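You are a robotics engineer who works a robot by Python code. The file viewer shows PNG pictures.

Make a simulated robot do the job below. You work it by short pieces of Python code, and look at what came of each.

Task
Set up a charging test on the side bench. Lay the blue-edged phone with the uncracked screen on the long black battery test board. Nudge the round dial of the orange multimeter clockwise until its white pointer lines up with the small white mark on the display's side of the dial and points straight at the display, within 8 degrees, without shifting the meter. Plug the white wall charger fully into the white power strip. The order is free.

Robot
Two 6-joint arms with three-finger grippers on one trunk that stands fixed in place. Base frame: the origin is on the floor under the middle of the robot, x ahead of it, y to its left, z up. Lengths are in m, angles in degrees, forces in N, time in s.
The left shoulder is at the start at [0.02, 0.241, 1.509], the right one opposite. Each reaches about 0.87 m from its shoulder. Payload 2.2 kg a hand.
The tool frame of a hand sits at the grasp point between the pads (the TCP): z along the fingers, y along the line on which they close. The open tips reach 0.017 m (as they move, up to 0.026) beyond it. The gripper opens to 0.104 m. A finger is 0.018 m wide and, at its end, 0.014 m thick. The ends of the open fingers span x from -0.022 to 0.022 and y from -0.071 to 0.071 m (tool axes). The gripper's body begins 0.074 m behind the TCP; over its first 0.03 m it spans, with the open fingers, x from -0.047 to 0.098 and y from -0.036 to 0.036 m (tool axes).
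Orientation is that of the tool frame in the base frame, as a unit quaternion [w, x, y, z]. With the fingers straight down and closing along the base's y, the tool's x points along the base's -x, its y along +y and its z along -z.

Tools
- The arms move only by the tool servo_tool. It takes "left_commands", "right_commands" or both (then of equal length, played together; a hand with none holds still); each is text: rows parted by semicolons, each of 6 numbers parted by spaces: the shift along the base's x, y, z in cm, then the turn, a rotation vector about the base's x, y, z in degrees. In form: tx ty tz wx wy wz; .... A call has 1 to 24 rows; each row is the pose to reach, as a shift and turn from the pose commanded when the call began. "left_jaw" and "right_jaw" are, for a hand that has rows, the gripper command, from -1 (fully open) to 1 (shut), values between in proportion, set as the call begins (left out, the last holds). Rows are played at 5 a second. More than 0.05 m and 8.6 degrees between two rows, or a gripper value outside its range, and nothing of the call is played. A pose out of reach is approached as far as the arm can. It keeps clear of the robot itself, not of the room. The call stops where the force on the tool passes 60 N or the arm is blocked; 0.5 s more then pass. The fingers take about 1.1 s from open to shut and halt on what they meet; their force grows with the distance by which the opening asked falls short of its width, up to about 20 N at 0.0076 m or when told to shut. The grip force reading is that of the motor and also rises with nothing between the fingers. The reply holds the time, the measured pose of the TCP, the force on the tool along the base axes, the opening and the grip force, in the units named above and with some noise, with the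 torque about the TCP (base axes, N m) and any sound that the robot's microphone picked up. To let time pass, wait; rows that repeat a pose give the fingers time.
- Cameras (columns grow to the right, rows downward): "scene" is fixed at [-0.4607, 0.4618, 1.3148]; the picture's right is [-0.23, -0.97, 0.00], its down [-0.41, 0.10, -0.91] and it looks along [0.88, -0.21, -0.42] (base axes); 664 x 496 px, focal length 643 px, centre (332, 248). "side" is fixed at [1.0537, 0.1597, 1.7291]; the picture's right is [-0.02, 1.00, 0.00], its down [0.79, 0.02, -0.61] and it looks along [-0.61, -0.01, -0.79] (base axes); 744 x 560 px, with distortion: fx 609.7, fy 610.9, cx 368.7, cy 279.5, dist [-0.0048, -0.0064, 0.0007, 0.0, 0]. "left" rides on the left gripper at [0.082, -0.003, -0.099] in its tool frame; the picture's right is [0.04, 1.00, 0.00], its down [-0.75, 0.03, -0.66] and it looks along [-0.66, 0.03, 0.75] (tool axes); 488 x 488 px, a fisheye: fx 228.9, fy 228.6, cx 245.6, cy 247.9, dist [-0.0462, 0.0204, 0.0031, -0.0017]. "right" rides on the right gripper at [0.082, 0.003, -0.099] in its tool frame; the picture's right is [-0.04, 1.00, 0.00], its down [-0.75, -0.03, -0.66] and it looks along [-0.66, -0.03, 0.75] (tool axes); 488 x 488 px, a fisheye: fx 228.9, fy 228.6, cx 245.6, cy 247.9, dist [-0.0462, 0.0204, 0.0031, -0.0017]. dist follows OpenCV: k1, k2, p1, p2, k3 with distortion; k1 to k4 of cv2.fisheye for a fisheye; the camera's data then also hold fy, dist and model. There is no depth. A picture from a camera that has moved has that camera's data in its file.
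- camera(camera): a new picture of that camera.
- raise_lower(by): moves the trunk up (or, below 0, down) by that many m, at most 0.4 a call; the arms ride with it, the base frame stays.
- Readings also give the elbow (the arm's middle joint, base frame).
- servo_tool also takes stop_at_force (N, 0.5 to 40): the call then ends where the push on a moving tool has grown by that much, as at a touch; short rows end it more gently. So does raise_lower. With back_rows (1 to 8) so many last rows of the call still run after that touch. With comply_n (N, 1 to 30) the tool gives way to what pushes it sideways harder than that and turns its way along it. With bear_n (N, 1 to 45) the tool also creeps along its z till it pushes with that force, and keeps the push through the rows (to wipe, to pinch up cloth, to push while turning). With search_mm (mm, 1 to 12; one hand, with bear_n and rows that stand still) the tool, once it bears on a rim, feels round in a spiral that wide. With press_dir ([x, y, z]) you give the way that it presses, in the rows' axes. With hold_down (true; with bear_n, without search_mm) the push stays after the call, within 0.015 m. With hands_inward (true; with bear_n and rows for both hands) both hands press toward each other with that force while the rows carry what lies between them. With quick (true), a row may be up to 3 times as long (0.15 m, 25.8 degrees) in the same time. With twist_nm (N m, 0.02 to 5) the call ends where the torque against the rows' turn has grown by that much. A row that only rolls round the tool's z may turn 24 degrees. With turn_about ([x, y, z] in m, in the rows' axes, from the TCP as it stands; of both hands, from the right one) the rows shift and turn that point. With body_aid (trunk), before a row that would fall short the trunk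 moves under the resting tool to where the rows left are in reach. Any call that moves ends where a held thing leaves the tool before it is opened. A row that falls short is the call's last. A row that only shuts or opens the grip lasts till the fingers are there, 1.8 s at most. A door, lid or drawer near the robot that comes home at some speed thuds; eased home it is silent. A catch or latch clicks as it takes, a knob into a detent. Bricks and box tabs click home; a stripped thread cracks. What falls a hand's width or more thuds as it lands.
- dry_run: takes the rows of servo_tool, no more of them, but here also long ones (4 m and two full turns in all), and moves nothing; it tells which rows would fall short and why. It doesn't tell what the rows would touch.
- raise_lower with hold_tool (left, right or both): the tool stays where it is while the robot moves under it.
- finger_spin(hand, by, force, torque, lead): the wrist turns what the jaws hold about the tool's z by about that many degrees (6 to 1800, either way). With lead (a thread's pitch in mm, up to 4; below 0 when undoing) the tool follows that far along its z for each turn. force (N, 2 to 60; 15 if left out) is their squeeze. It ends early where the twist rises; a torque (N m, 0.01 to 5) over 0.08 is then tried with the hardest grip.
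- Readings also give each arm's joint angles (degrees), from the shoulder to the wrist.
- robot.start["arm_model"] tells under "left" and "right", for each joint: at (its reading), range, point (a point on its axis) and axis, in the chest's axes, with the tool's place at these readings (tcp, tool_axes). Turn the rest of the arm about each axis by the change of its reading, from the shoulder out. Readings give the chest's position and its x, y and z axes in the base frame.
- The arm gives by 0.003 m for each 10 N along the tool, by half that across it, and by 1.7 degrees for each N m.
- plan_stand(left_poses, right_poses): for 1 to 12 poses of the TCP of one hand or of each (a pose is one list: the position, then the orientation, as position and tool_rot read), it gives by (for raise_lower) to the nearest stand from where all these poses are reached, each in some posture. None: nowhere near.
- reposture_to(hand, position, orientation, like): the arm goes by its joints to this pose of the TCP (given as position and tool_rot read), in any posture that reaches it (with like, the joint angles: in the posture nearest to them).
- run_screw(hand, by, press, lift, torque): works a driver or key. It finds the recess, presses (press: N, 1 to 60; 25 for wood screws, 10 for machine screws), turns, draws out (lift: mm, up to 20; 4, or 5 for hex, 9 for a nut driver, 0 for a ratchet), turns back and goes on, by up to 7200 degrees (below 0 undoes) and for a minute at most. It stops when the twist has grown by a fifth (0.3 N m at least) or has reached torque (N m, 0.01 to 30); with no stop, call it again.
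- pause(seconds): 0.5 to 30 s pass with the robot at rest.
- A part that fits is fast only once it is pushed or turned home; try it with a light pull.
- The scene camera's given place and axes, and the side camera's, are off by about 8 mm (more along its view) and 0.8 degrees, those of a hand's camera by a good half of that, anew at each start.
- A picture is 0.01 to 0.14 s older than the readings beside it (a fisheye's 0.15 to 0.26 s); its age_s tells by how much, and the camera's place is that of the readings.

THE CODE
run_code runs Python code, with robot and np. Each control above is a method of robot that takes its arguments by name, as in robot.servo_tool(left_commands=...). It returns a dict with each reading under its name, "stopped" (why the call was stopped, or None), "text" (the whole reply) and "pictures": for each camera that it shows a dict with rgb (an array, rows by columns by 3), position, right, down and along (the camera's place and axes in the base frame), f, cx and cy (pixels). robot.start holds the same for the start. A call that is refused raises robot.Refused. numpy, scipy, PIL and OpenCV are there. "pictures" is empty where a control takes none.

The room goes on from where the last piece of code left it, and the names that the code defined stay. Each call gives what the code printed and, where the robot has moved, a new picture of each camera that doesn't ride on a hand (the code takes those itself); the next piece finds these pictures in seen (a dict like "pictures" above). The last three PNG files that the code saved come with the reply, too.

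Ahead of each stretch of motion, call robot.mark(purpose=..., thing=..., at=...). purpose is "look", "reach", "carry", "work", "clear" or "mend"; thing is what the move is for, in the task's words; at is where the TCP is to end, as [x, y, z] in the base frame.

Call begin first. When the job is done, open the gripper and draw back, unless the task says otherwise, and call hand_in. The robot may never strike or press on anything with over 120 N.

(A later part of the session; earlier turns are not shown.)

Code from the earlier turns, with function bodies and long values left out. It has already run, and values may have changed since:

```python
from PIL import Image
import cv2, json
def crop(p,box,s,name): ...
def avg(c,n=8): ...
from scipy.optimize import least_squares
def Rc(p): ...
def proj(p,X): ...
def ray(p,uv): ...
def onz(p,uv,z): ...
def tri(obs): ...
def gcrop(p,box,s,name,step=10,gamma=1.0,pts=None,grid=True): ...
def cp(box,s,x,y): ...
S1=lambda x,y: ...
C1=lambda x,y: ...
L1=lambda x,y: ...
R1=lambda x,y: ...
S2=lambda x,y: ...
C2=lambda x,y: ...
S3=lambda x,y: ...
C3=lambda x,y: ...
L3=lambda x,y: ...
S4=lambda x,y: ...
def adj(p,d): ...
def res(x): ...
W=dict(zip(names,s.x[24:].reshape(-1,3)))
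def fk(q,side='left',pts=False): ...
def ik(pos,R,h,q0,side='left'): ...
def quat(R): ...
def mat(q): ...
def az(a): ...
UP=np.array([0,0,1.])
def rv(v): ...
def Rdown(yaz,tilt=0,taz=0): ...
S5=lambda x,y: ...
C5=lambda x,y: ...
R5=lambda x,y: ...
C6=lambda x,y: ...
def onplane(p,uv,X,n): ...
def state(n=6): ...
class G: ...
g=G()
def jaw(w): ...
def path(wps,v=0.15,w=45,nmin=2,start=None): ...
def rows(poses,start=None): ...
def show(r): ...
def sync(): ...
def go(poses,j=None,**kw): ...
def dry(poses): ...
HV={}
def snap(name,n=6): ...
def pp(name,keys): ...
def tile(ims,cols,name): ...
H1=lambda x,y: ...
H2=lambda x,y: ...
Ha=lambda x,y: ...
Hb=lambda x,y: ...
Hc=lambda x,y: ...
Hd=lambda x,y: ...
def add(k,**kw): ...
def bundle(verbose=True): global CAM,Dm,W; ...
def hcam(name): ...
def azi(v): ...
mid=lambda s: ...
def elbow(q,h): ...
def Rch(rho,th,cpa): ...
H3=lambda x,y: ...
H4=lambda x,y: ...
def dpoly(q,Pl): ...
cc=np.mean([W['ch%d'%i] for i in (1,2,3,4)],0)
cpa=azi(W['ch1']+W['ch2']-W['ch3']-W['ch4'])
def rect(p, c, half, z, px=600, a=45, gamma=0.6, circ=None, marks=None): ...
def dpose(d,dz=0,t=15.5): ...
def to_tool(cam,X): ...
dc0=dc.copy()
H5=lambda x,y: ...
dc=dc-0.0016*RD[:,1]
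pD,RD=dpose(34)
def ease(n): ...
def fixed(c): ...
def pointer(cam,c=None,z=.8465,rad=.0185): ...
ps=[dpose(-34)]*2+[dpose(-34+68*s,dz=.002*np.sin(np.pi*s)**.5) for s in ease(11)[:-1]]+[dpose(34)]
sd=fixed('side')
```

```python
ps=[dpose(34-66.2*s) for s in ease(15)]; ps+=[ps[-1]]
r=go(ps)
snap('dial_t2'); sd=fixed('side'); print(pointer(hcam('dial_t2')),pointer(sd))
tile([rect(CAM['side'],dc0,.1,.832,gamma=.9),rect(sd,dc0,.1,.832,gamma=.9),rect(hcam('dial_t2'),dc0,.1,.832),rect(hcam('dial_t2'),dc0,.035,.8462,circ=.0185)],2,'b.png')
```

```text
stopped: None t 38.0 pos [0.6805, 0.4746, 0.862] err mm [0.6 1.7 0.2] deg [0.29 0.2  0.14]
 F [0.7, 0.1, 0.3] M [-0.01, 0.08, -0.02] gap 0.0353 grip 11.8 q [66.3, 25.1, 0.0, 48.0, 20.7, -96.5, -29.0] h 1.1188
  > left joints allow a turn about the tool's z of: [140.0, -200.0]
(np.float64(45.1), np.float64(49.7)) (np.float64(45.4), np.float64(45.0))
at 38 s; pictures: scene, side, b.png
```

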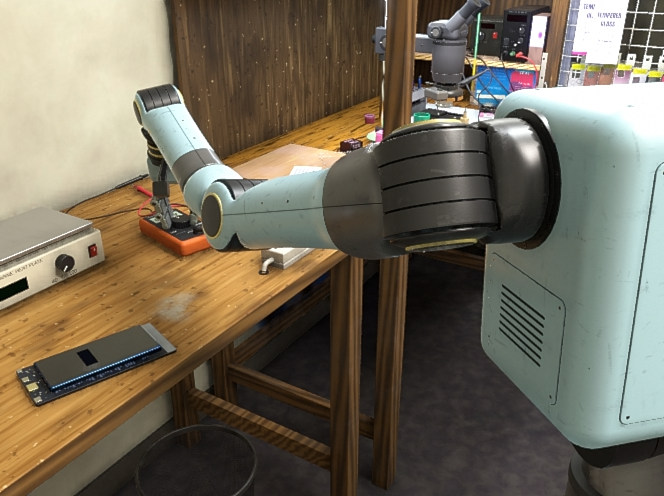

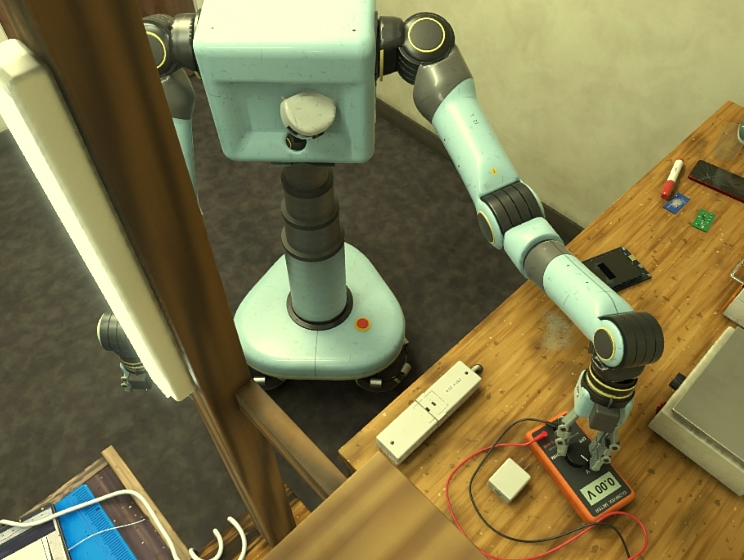

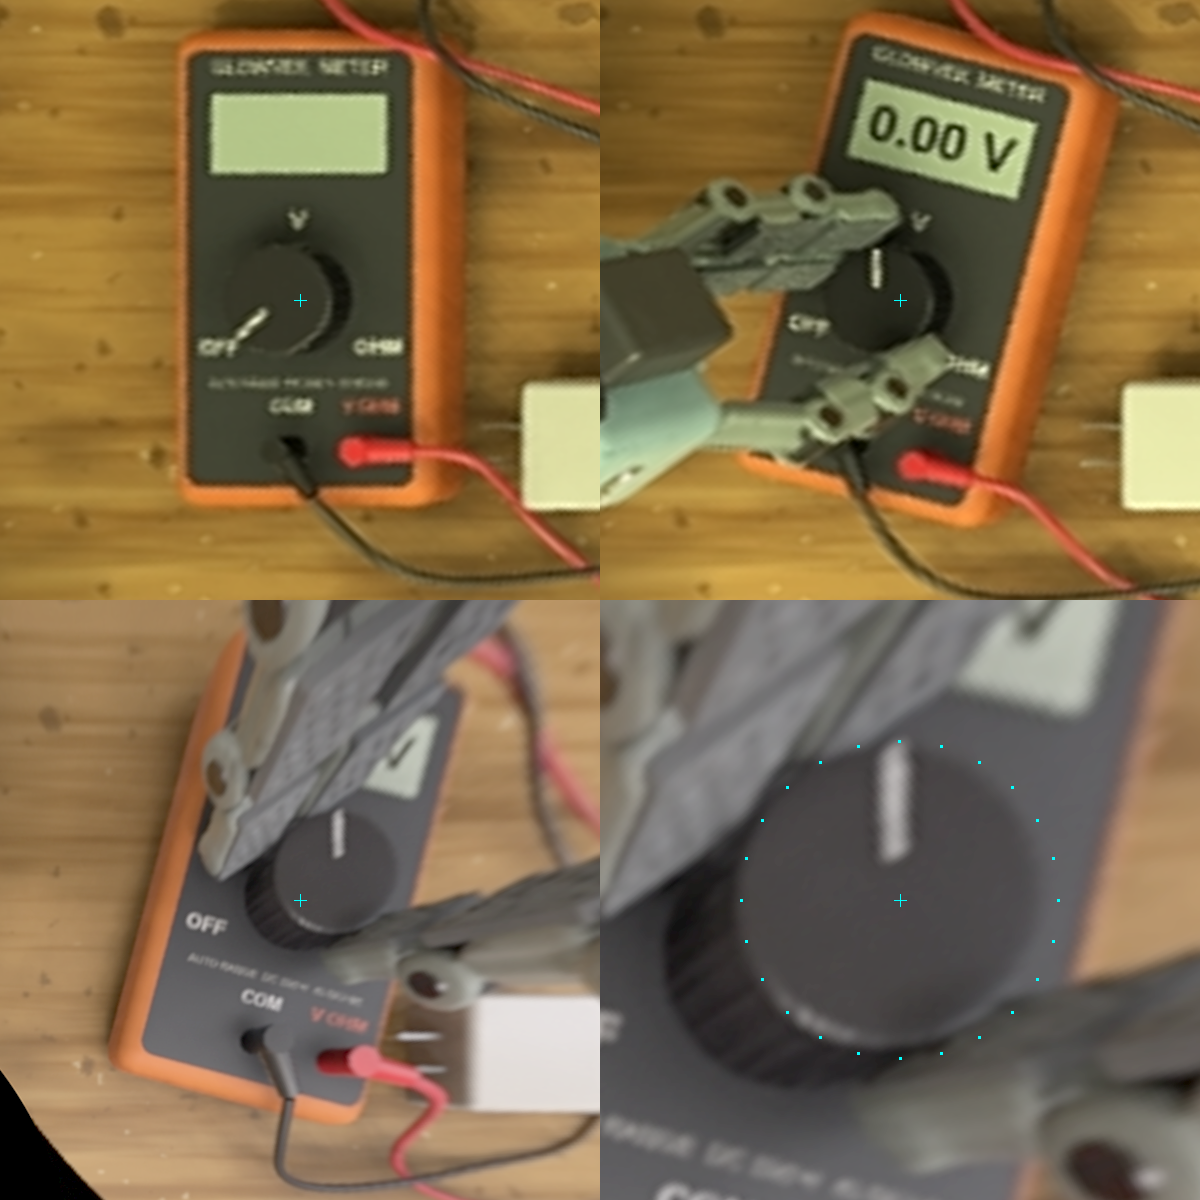

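```python
print(g.last['text'])
def meter_pose(cam,ref=None):
    # rigid fit of the meter's face against the start, in the rectified side picture
    a=np.array(rect(CAM['side'],dc0,.1,.832,gamma=1)).astype(np.float32); b=np.array(rect(cam,dc0,.1,.832,gamma=1)).astype(np.float32)
    def org(i): return cv2.GaussianBlur(np.clip((i[...,0]/(i[...,1]+8)-1.35)*3,0,1),(0,0),1.5)
    A,B=org(a),org(b); m=np.zeros((600,600),bool); m[15:520,165:480]=True
    ys,xs=np.nonzero(m); ys=ys[::3]; xs=xs[::3]
    from scipy.ndimage import map_coordinates
    def f(x):
        t=np.radians(x[2]); u=xs-299.5; v=ys-299.5
        return map_coordinates(B,[299.5-np.sin(t)*u+np.cos(t)*v-x[1]*3,299.5+np.cos(t)*u+np.sin(t)*v+x[0]*3],order=1)-A[ys,xs]
    best=min((least_squares(f,[0.01,0.01,t0],loss='soft_l1',f_scale=.2,diff_step=None) for t0 in (-15,-8,-3,.01,3,8)),key=lambda s:s.cost)
    return best.x.round(2)
print('meter shift (right mm, up mm, ccw deg)',meter_pose(sd))
ims=[]
for v in ['dial_g1','dial_t1','dial_g2','dial_t2']:
    gcrop(HV[v],(180,160,320,260),4.7,'a.png',step=10,gamma=.6); ims.append(Image.open('a.png').copy())
tile(ims,2,'a.png')
gcrop(avg('scene'),(125,170,225,265),11,'b.png',gamma=.7,grid=False)
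gcrop(sd,(520,400,650,530),8,'c.png',gamma=.7,grid=False)
```

```text
time_s: 38.0
left_position: [0.6805, 0.4746, 0.862]
left_tool_rot: [0.132, 0.113, 0.985, -0.013]
left_contact_force: [0.7, 0.1, 0.3]
left_moment: [-0.01, 0.08, -0.02]
left_finger_gap: 0.0353
left_grasp_force: 11.8
left_joint angles: [66.3, 25.1, 0.0, 48.0, 20.7, -96.5, -29.0]
left_elbow: [0.3328, 0.3877, 0.9877]
right_position: [0.5061, -0.2409, 0.6927]
right_tool_rot: [-0.029, 0.002, 1.0, -0.002]
right_contact_force: [-0.3, 1.0, 0.7]
right_moment: [0.01, 0.02, 0.01]
right_finger_gap: 0.1041
right_grasp_force: 0.0
right_joint angles: [29.9, -0.1, 0.0, 88.1, -0.3, -115.1, 0.0]
right_elbow: [0.2136, -0.2409, 0.8149]
left joints allow a turn about the tool's z of: [140.0, -200.0]
trunk travel left (down, up): [-0.312, 0.43]
chest position: [0.0285, 0.0006, 1.1188]
chest axes: [[0.9939, 0.0, -0.1105], [0.0, 1.0, -0.0003], [0.1105, 0.0003, 0.9939]]
meter shift (right mm, up mm, ccw deg) [  0.04   0.25 -14.82]
at 38 s; pictures: a.png, b.png, c.png
```

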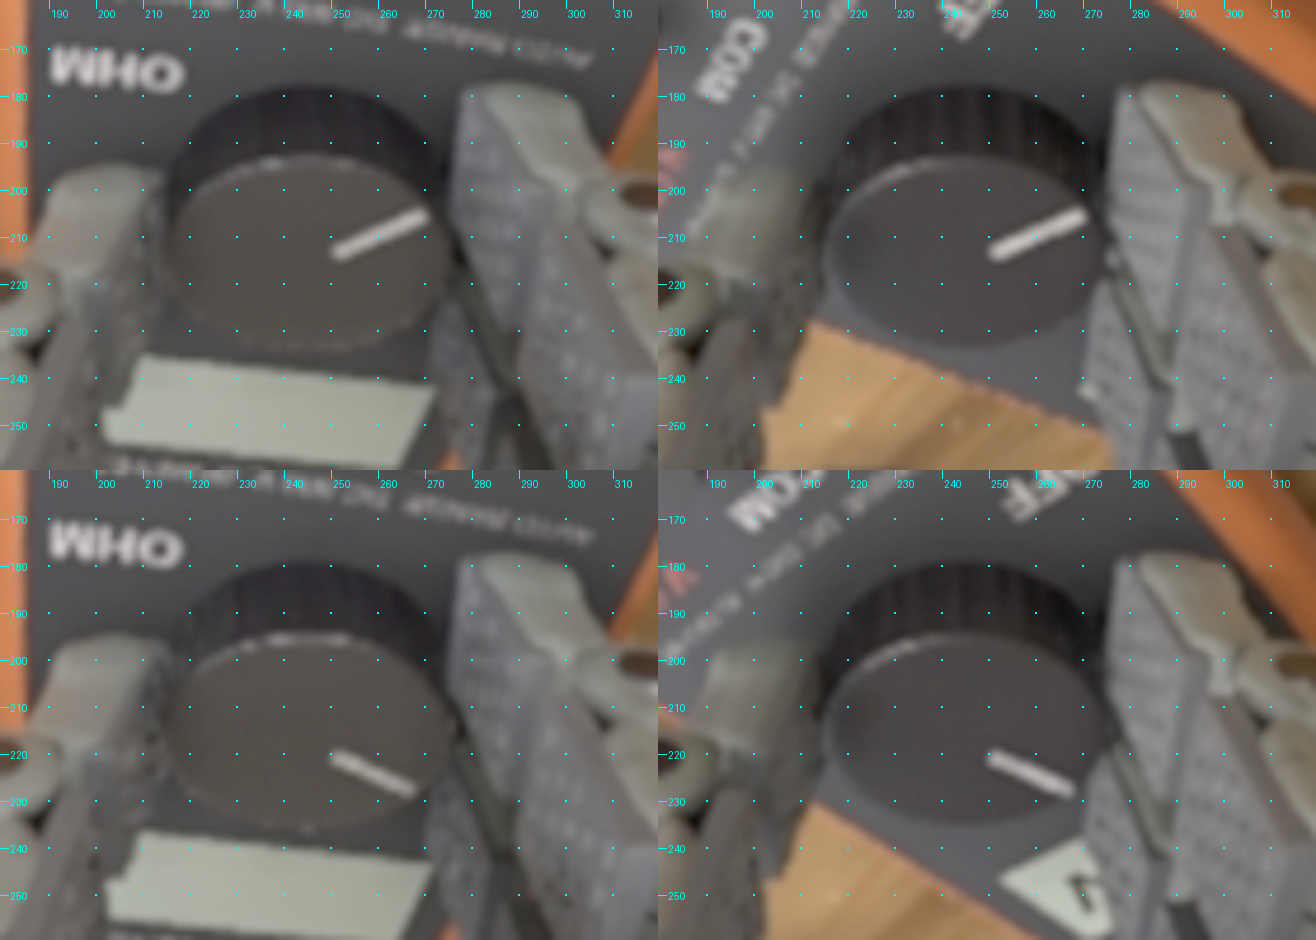

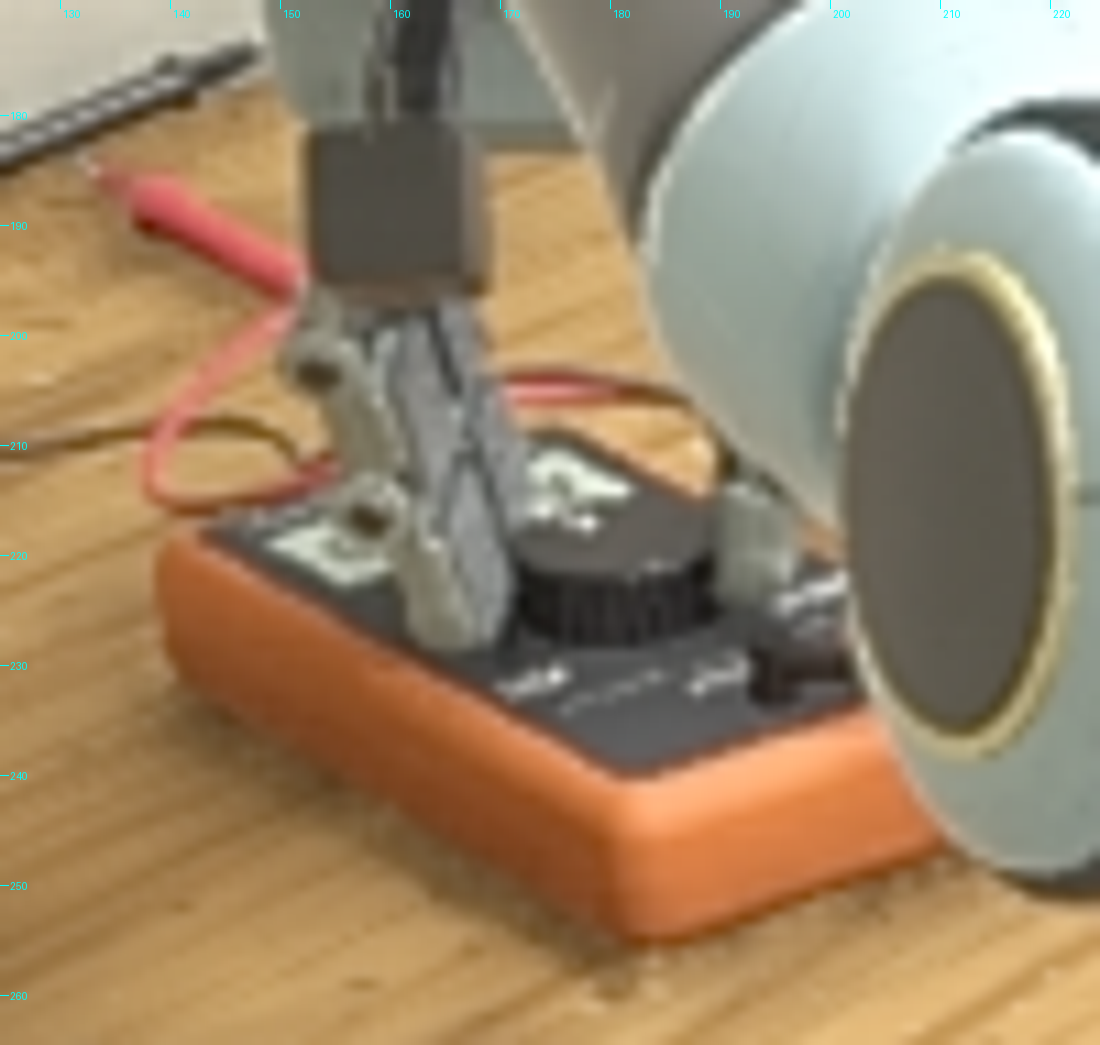

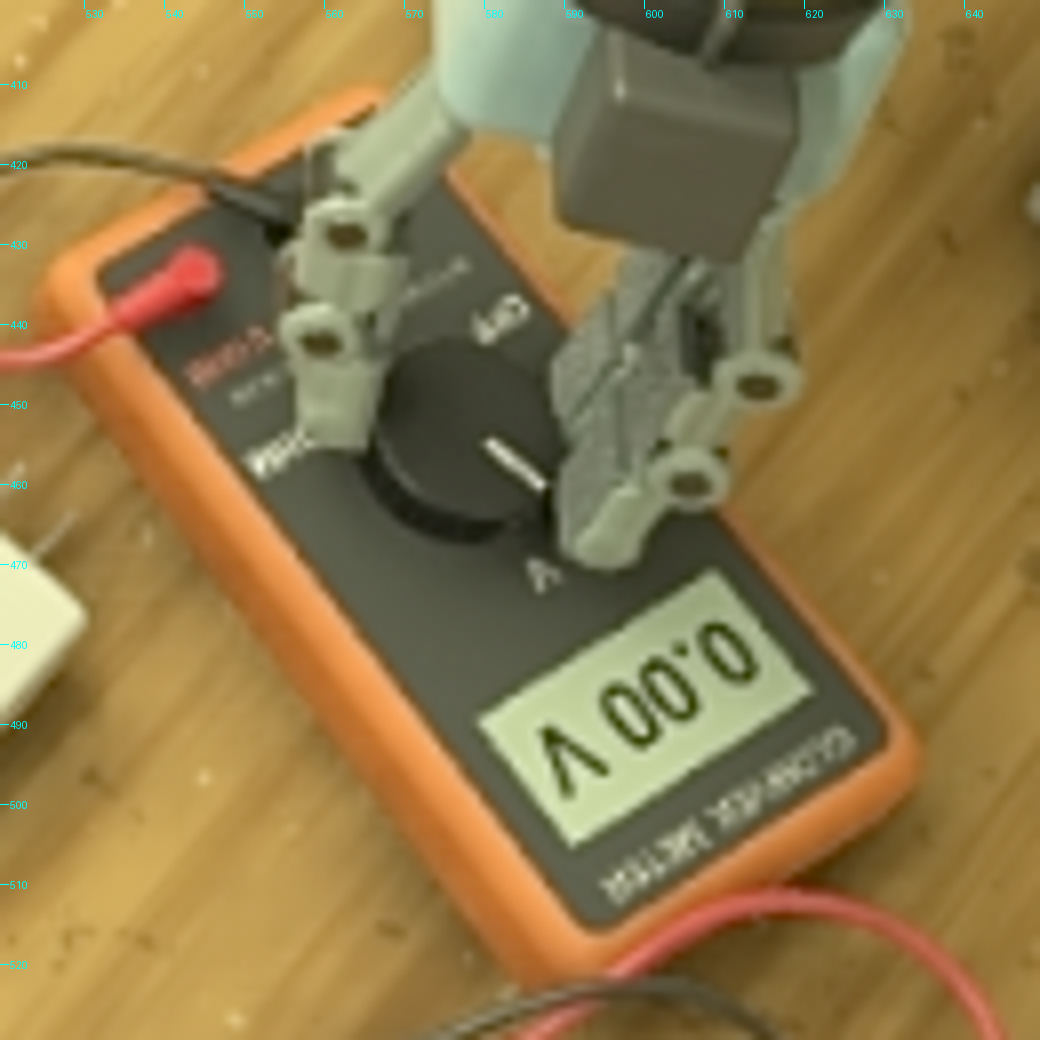

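```python
robot.mark(purpose='mend',thing='orange multimeter, back to its first direction',at=dpose(-17.4,.0013)[0].tolist())
ps=[dpose(-32.2,.0013)]*2+[dpose(-32.2+14.8*s,.0013) for s in ease(7)]; ps+=[ps[-1]]*2
r=go(ps)
snap('dial_m1'); sd=fixed('side'); print(pointer(hcam('dial_m1')),pointer(sd),meter_pose(sd))
tile([rect(CAM['side'],dc0,.1,.832,gamma=.9),rect(sd,dc0,.1,.832,gamma=.9)],2,'b.png')
```

```text
stopped: None t 40.3 pos [0.6788, 0.4741, 0.8654] err mm [-1.   2.8  2.3] deg [ 0.15  0.1  -0.19]
 F [-0.5, -0.8, -3.8] M [0.0, 0.02, -0.01] gap 0.0353 grip 11.6 q [64.7, 24.2, 0.0, 51.9, 17.2, -97.0, -13.6] h 1.1188
  > left joints allow a turn about the tool's z of: [150.0, -180.0]
(np.float64(60.4), np.float64(49.1)) (np.float64(59.7), np.float64(68.3)) [-1.42  0.56 -2.79]
at 40 s; pictures: scene, side, b.png
```

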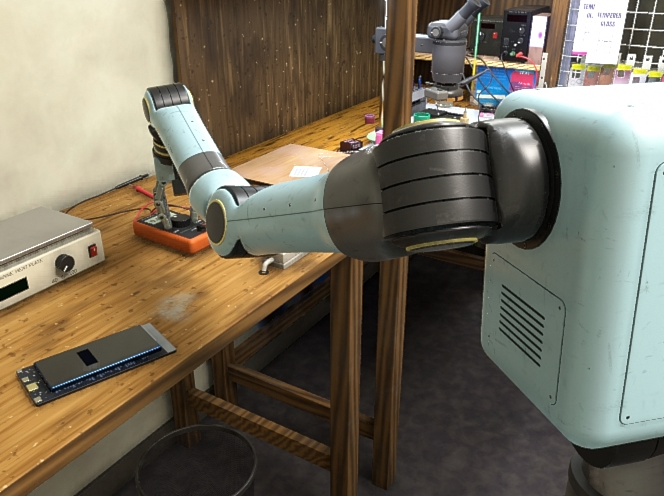

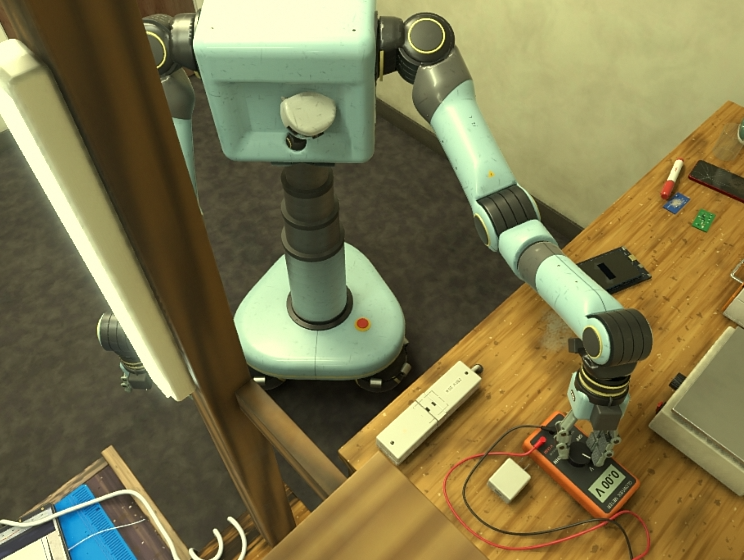

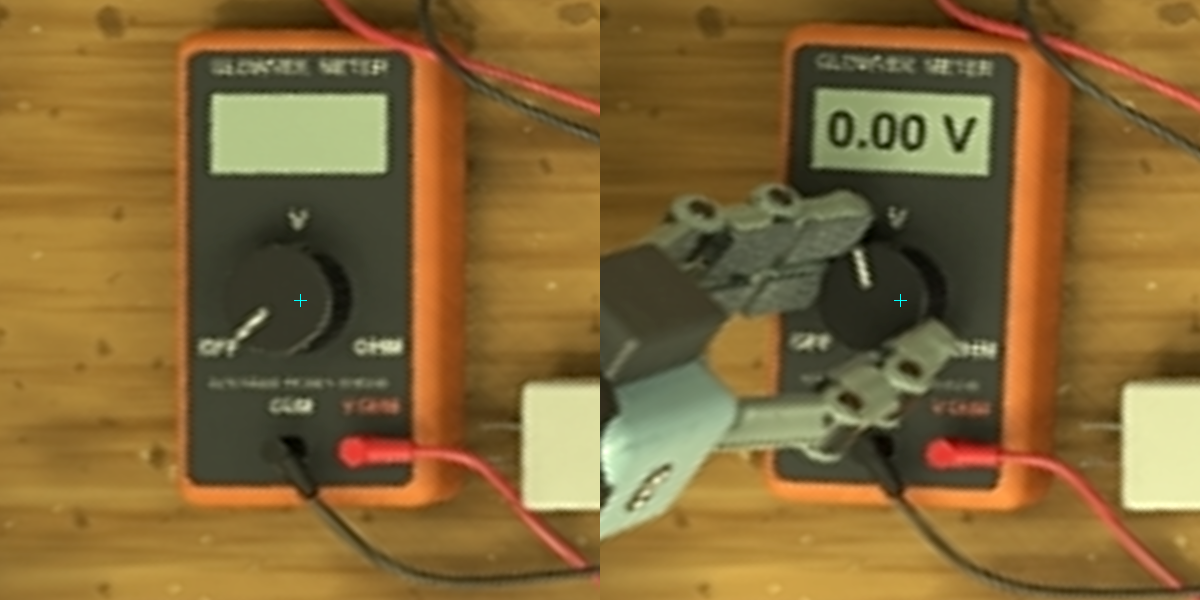

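```python
dc=dc+.001*az(-45)-.0004*az(45)
robot.mark(purpose='mend',thing='orange multimeter, back to its first direction',at=dpose(-14.5,-.0015)[0].tolist())
ps=[dpose(-16,.0013),dpose(-14.5,.0013),dpose(-14.5,.0008),dpose(-14.5,-.0005)]+[dpose(-14.5,-.0017)]*3
r=go(ps)
snap('dial_m2'); sd=fixed('side'); print(pointer(hcam('dial_m2')),pointer(sd),meter_pose(sd))
tile([rect(CAM['side'],dc0,.1,.832,gamma=.9),rect(sd,dc0,.1,.832,gamma=.9)],2,'b.png')
```

```text
stopped: None t 41.8 pos [0.6789, 0.4723, 0.8624] err mm [-1.3  2.3  2.3] deg [ 0.13  0.33 -0.43]
 F [0.1, 0.1, -2.9] M [0.03, 0.03, 0.02] gap 0.0353 grip 12.2 q [64.3, 23.8, 0.0, 52.4, 16.2, -97.0, -10.6] h 1.1188
  > left joints allow a turn about the tool's z of: [160.0, -180.0]
(np.float64(62.4), np.float64(57.3)) (np.float64(62.4), np.float64(61.7)) [ 0.7  -0.86 -0.37]
at 42 s; pictures: scene, side, b.png
```

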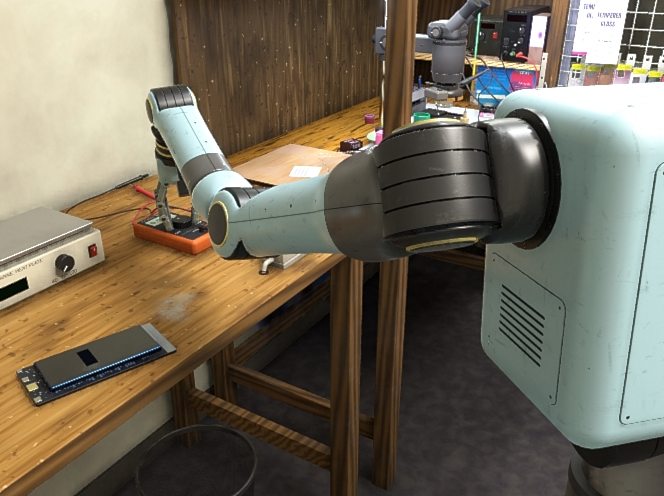

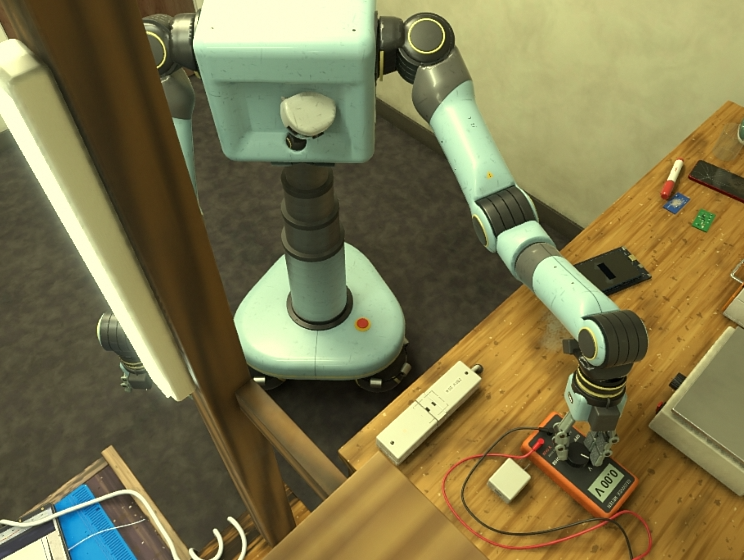

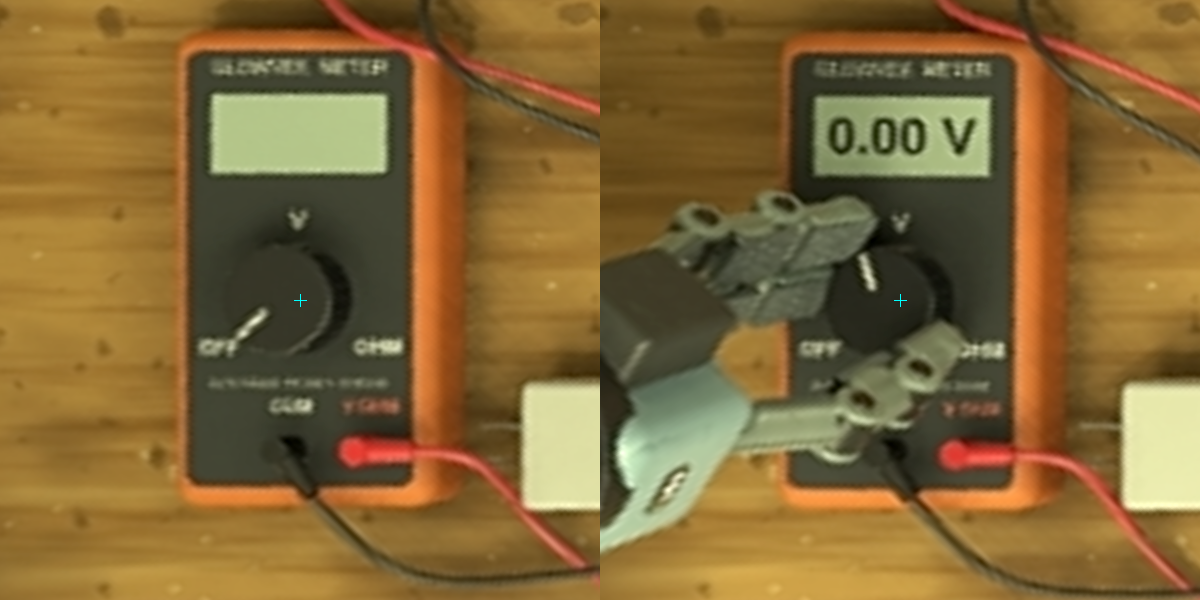

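```python
robot.mark(purpose='work',thing='round dial of the orange multimeter',at=dpose(-32.1,-.002)[0].tolist())
ps=[dpose(-14.5,-.0017)]*4+[dpose(-14.5-17.6*s,-.0017) for s in ease(7)]; ps+=[ps[-1]]*2
r=go(ps,bear_n=6,press_dir=[0,0,-1])
snap('dial_m3'); sd=fixed('side'); print(pointer(hcam('dial_m3')),pointer(sd),meter_pose(sd))
tile([rect(CAM['side'],dc0,.1,.832,gamma=.9),rect(sd,dc0,.1,.832,gamma=.9),rect(hcam('dial_m3'),dc0,.1,.832),rect(hcam('dial_m3'),dc0,.035,.8462,circ=.0185)],2,'b.png')
```

```text
stopped: None t 44.6 pos [0.6788, 0.4745, 0.8614] err mm [-1.6  2.6  1.3] deg [ 0.37 -0.51 -0.28]
 F [1.2, 2.4, 6.2] M [-0.08, -0.05, 0.03] gap 0.0353 grip 11.6 q [65.5, 25.2, 0.0, 49.0, 21.1, -96.2, -29.0] h 1.1189
  > left joints allow a turn about the tool's z of: [140.0, -200.0]
(np.float64(44.9), np.float64(41.3)) (np.float64(45.8), np.float64(41.3)) [ 1.12 -0.43 -0.17]
at 45 s; pictures: scene, side, b.png
```

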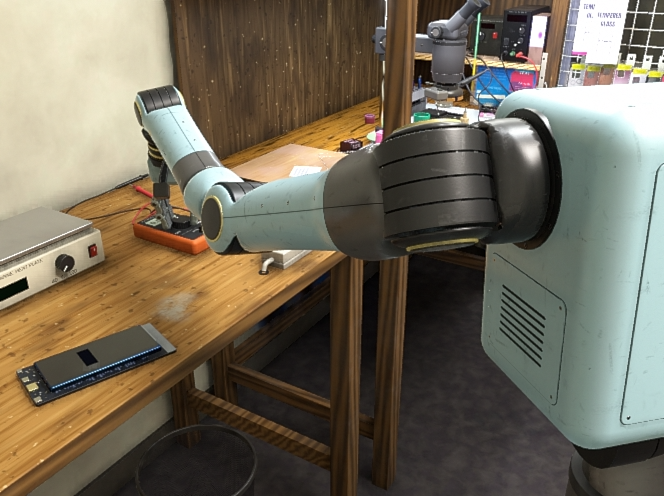

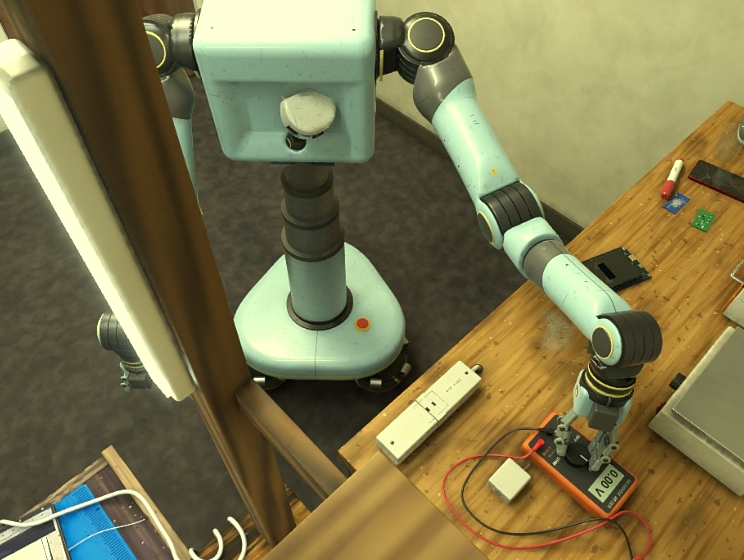

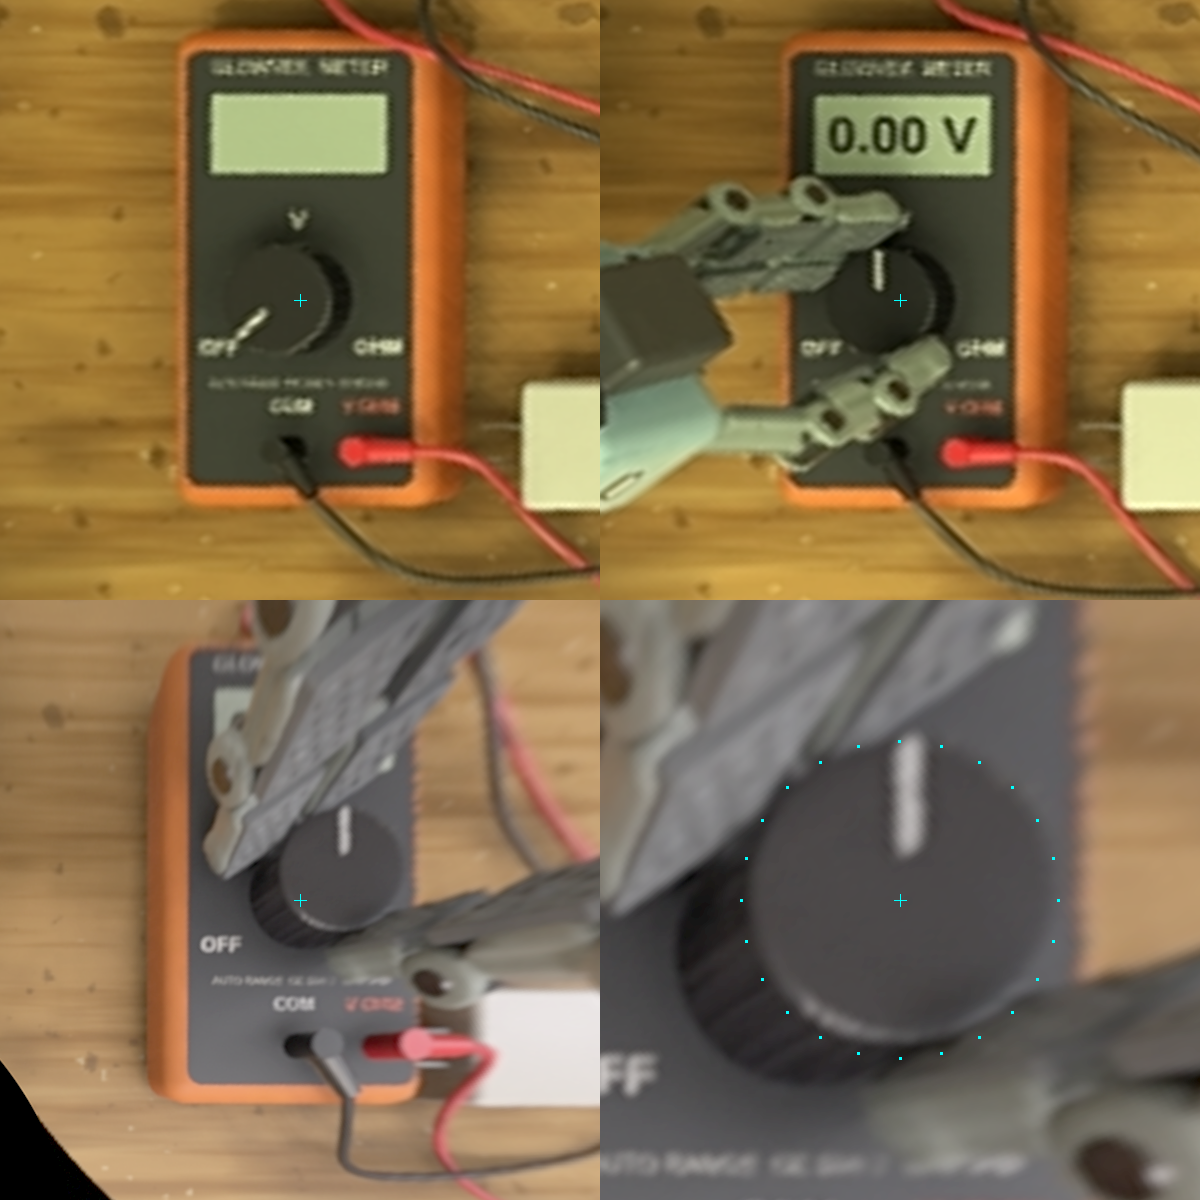

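```python
def chest(h):
    b=max(0,(1.27-h)/(1.27-1.1188))*6.34
    return np.array([.0285*b/6.34,.0003,h]),rv([0,b,0])
def fkw(q,h,pts=False):
    c,Rb_=chest(h); o=fk(q,pts=True)
    return (c+Rb_@o[0],Rb_@o[1],c+o[2]@Rb_.T) if pts else (c+Rb_@o[0],Rb_@o[1])
def ikw(pos,R,h,q0):
    c,Rb_=chest(h); return ik(Rb_.T@(np.array(pos)-c)+[0,-.0007,0],Rb_.T@R,0,q0)
print('fk err',fkw(g.q,g.h)[0]-g.mp)
def cpose(rho,th,zt=.809,back=.008):
    R=Rch(rho,th,cpa); tip=np.array([cc[0],cc[1],zt])-back*az(cpa); return tip-R[:,2]*.0255,R
for h in [1.119,1.09,1.06,1.03]:
  for rho,th in [(0,8),(0,12),(3,6),(3.5,8),(4,10),(6,9)]:
    q,e=ikw(*cpose(rho,th),h,[70,10,0,30,0,-85,120]); print(h,rho,th,q.round(),round(e,1))
for rho,th in [(3.5,8),(4,10),(6,9)]:
    p,R=cpose(rho,th)
    for dz in [0,.08]:
        print(rho,th,dz,ikw(p+[0,0,dz],R,g.h,[70,10,0,30,0,-85,120])); dry([(g.p+[0,0,.04],g.R),((g.p+p)/2+[0,0,.06],Rdown(150,14,10)),(p+[0,0,dz],R)])
```

```text
fk err [-0.0005 -0.0008 -0.0003]
1.119 0 8 [ 85.  13.   0.  11.   9. -83. 122.] 6.4
1.119 0 12 [ 84.  14.   0.  11.  13. -82. 120.] 1.3
1.119 3 6 [ 85.  11.   0.  11.   6. -83. 123.] 2.6
1.119 3.5 8 [ 80.  12.   0.  19.   8. -86. 123.] 0.0
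1.119 4 10 [ 76.  13.   0.  28.  11. -89. 123.] 0.0
1.119 6 9 [ 73.  12.   0.  33.   9. -90. 124.] 0.0
1.09 0 8 [ 88.  13.   0.  11.   9. -87. 122.] 1.4
1.09 0 12 [ 81.  14.   0.  26.  14. -93. 123.] 0.0
1.09 3 6 [ 83.  12.   0.  23.   6. -92. 124.] 0.0
1.09 3.5 8 [ 79.  12.   0.  30.   9. -95. 124.] 0.0
1.09 4 10 [ 76.  13.   0.  36.  11. -96. 124.] 0.0
1.09 6 9 [ 74.  12.   0.  39.   9. -96. 125.] 0.0
1.06 0 8 [ 86.  13.   0.  24.  10. -97. 123.] 0.0
1.06 0 12 [ 81.  15.   0.  33.  15. -99. 124.] 0.0
1.06 3 6 [ 82.  12.   0.  31.   7. -99. 124.] 0.0
1.06 3.5 8 [  80.   13.    0.   36.    9. -100.  125.] 0.0
1.06 4 10 [  77.   13.    0.   41.   11. -101.  125.] 0.0
1.06 6 9 [  76.   13.    0.   44.    9. -101.  125.] 0.0
1.03 0 8 [  87.   13.    0.   30.   10. -103.  124.] 0.0
1.03 0 12 [  83.   15.    0.   38.   15. -104.  125.] 0.0
1.03 3 6 [  84.   12.    0.   36.    7. -104.  125.] 0.0
1.03 3.5 8 [  82.   13.    0.   40.    9. -105.  125.] 0.0
1.03 4 10 [  80.   14.    0.   44.   11. -105.  126.] 0.0
1.03 6 9 [  78.   13.    0.   47.    9. -106.  126.] 0.0
3.5 8 0 (array([ 80.3005,  12.0205,   0.    ,  19.4103,   8.0988, -86.4186, 122.955 ]), np.float64(3.763920600114389e-13))
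every row is in reach
3.5 8 0.08 (array([ 84.1619,  12.2283,   0.    ,  26.0101,   7.4531, -96.7666, 123.8578]), np.float64(5.34752706305887e-12))
every row is in reach
4 10 0 (array([ 75.7671,  12.7252,   0.    ,  28.1858,  10.6615, -89.2424, 123.2838]), np.float64(4.384018099060015e-13))
every row is in reach
4 10 0.08 (array([ 80.8379,  12.9329,   0.    ,  32.4679,   9.8529, -98.4543, 124.1921]), np.float64(7.756514594161163e-12))
every row is in reach
6 9 0 (array([ 73.4685,  12.1399,   0.    ,  32.8781,   8.8601, -90.4402, 124.1188]), np.float64(1.490434523276718e-13))
every row is in reach
6 9 0.08 (array([ 78.9376,  12.3335,   0.    ,  36.4285,   8.0571, -99.3589, 124.6193]), np.float64(4.430515373020858e-13))
every row is in reach
at 45 s; pictures: scene, side
```

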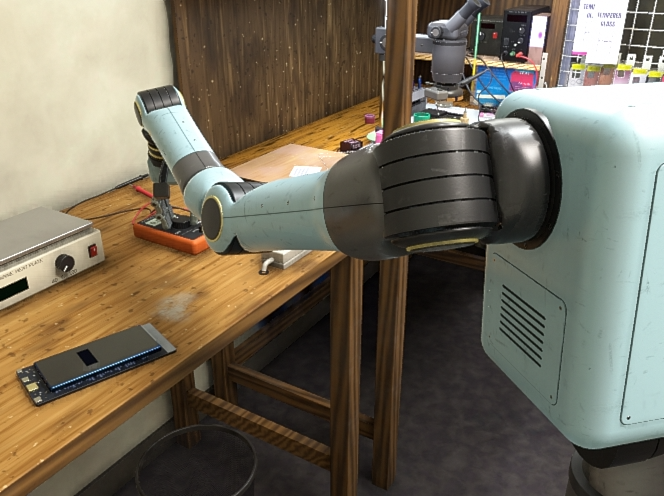

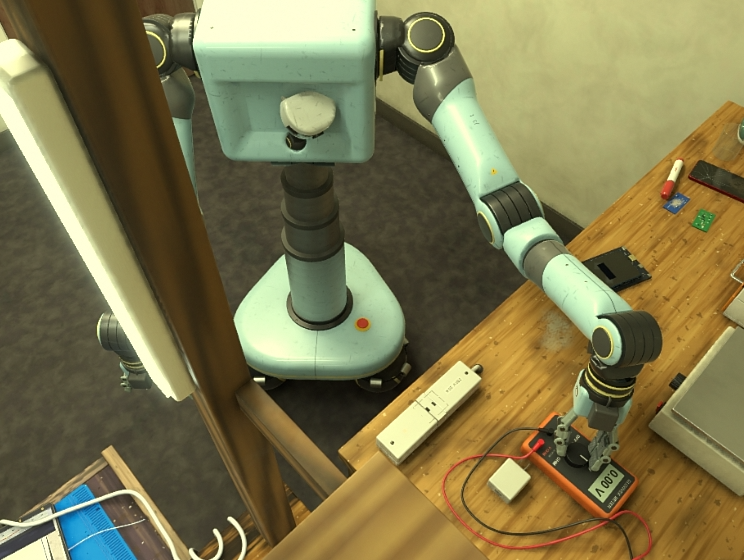

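```python
p0=g.p.copy(); R0=g.R
robot.mark(purpose='clear',thing='round dial of the orange multimeter',at=(p0+[0,0,.035]).tolist())
r=go([(p0+[0,0,dz],R0) for dz in [.002,.0028,.003,.006,.02,.036]],jaw(.054))
sync()
pC,RC=cpose(3.5,7.5,zt=.811)
over=pC+[0,0,.085]
def blend(pa,Ra,pb_,Rb_,n,yaw_total):
    # lean and yaw interpolated apart, so the hand keeps leaning away from the shoulder
    def split(R):
        z=R[:,2]; ax=np.cross(-UP,z); s_=np.linalg.norm(ax); v=ax/s_*np.degrees(np.arcsin(s_)); return v,azi((rv(v).T@R)[:,1])
    va,ya=split(Ra); vb,yb=split(Rb_); yb=ya+((yb-ya-yaw_total+180)%360-180)+yaw_total
    return [(pa+(pb_-pa)*s+[0,0,(pb_-pa)[2]*(min(1,2.5*s)-s)],rv(va+(vb-va)*s)@Rdown(ya+(yb-ya)*s)) for s in ease(n)]
ps=blend(g.p,g.R,over,RC,23,147); ps+=[ps[-1]]
dry(ps)
sd=fixed('side'); print(pointer(sd),meter_pose(sd))
robot.mark(purpose='reach',thing='white wall charger',at=pC.tolist())
r=go(ps,jaw(.057))
snap('ch_over'); sd=fixed('side'); print(pointer(hcam('ch_over')),pointer(sd),meter_pose(sd))
gcrop(HV['ch_over'],(0,0,488,400),2.7,'a.png',step=20,gamma=.9,grid=False,pts=proj(hcam('ch_over'),[W[k] for k in ['ch1','ch2','ch3','ch4','slot1','slot2','screwA','screwB']]))
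```

```text
stopped: None t 46.9 pos [0.6806, 0.4743, 0.8938] err mm [ 0.2  2.4 -2.3] deg [-0.14  0.12 -0.25]
 F [0.1, 0.2, -0.2] M [0.0, -0.01, -0.05] gap 0.0543 grip 0.0 q [69.1, 25.3, 0.0, 48.2, 20.3, -99.5, -29.0] h 1.1188
  > left joints allow a turn about the tool's z of: [140.0, -200.0]
every row is in reach
(np.float64(45.8), np.float64(42.5)) [ 0.92 -0.07 -0.21]
stopped: None t 52.0 pos [0.7204, 0.364, 0.921] err mm [-0.2 -0.8 -0.2] deg [-0.26  0.49 -0.12]
 F [-0.3, 0.8, 0.9] M [0.01, 0.02, 0.01] gap 0.0572 grip 0.0 q [85.3, 12.1, 0.0, 24.9, 6.9, -97.7, 123.8] h 1.1189
  > left joints allow a turn about the tool's z of: [290.0, -40.0]
(np.float64(47.9), np.float64(52.2)) (np.float64(45.7), np.float64(42.3)) [ 0.9  -0.05 -0.08]
at 52 s; pictures: scene, side, a.png
```

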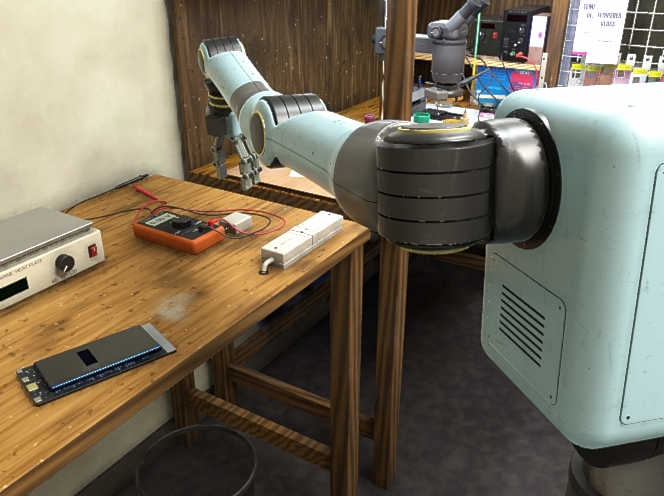

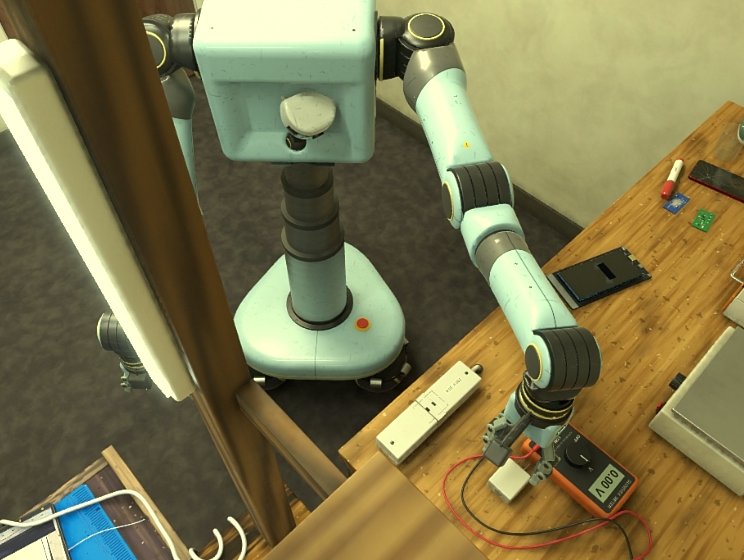

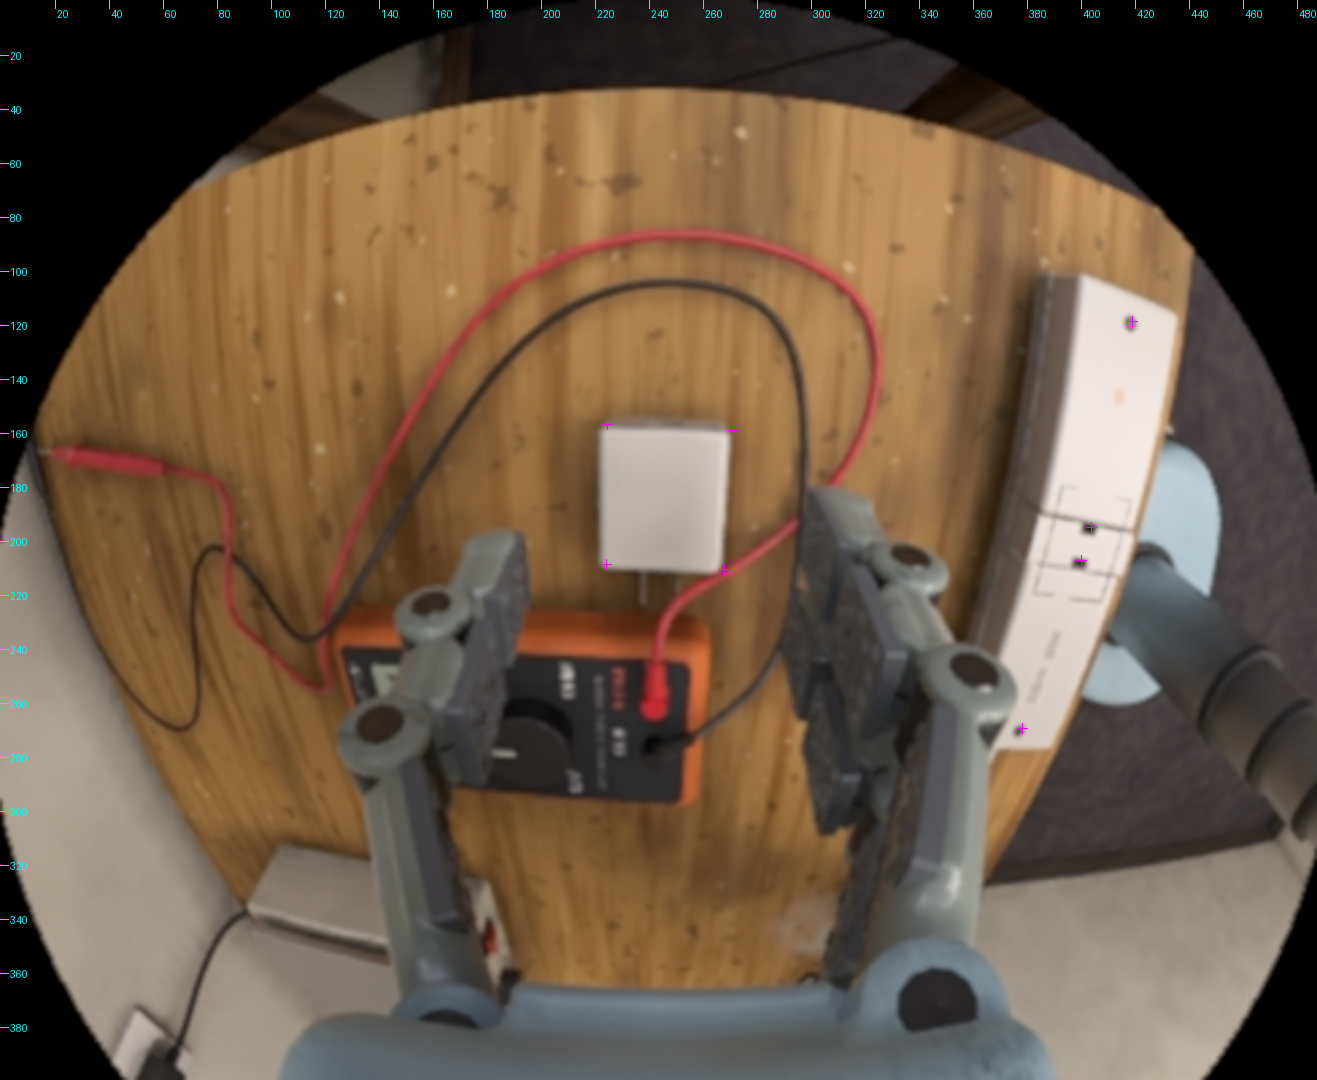

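```python
r=robot.raise_lower(by=-0.048); g.p=g.p+[0,0,-.048]; show(r); print(r['right_position'],r['right_contact_force'],r['chest position'],r['chest axes'])
snap('ch_lo')
gcrop(HV['ch_lo'],(150,100,470,340),4.2,'a.png',step=20,gamma=.9,grid=False,pts=proj(hcam('ch_lo'),[W[k] for k in ['ch1','ch2','ch3','ch4','slot1','slot2','screwA','screwB']]))
gcrop(HV['ch_over'],(200,90,450,290),5.2,'b.png',step=20,gamma=1,grid=False)
tile([rect(hcam('ch_lo'),cc,.06,.824,a=cpa,gamma=1),rect(hcam('ch_over'),cc,.06,.824,a=cpa,gamma=1),rect(hcam('ch_lo'),cc,.06,.805,a=cpa,gamma=1),rect(hcam('ch_over'),cc,.06,.805,a=cpa,gamma=1)],2,'c.png')
```

```text
stopped: None t 53.2 pos [0.7187, 0.3643, 0.8735] err mm [-1.9 -0.5  0.3] deg [-0.2   0.34 -0.12]
 F [0.4, 0.3, -0.1] M [-0.04, -0.01, 0.01] gap 0.0572 grip 0.1 q [82.5, 12.6, 0.0, 35.3, 8.2, -103.0, 124.6] h 1.0713
[0.5029, -0.2412, 0.6306] [0.0, -0.1, 0.6] [0.0392, 0.0001, 1.0713] [[0.9889, 0.0, -0.1487], [0.0, 1.0, 0.0], [0.1487, 0.0, 0.9889]]
at 53 s; pictures: scene, side, a.png, b.png, c.png
```

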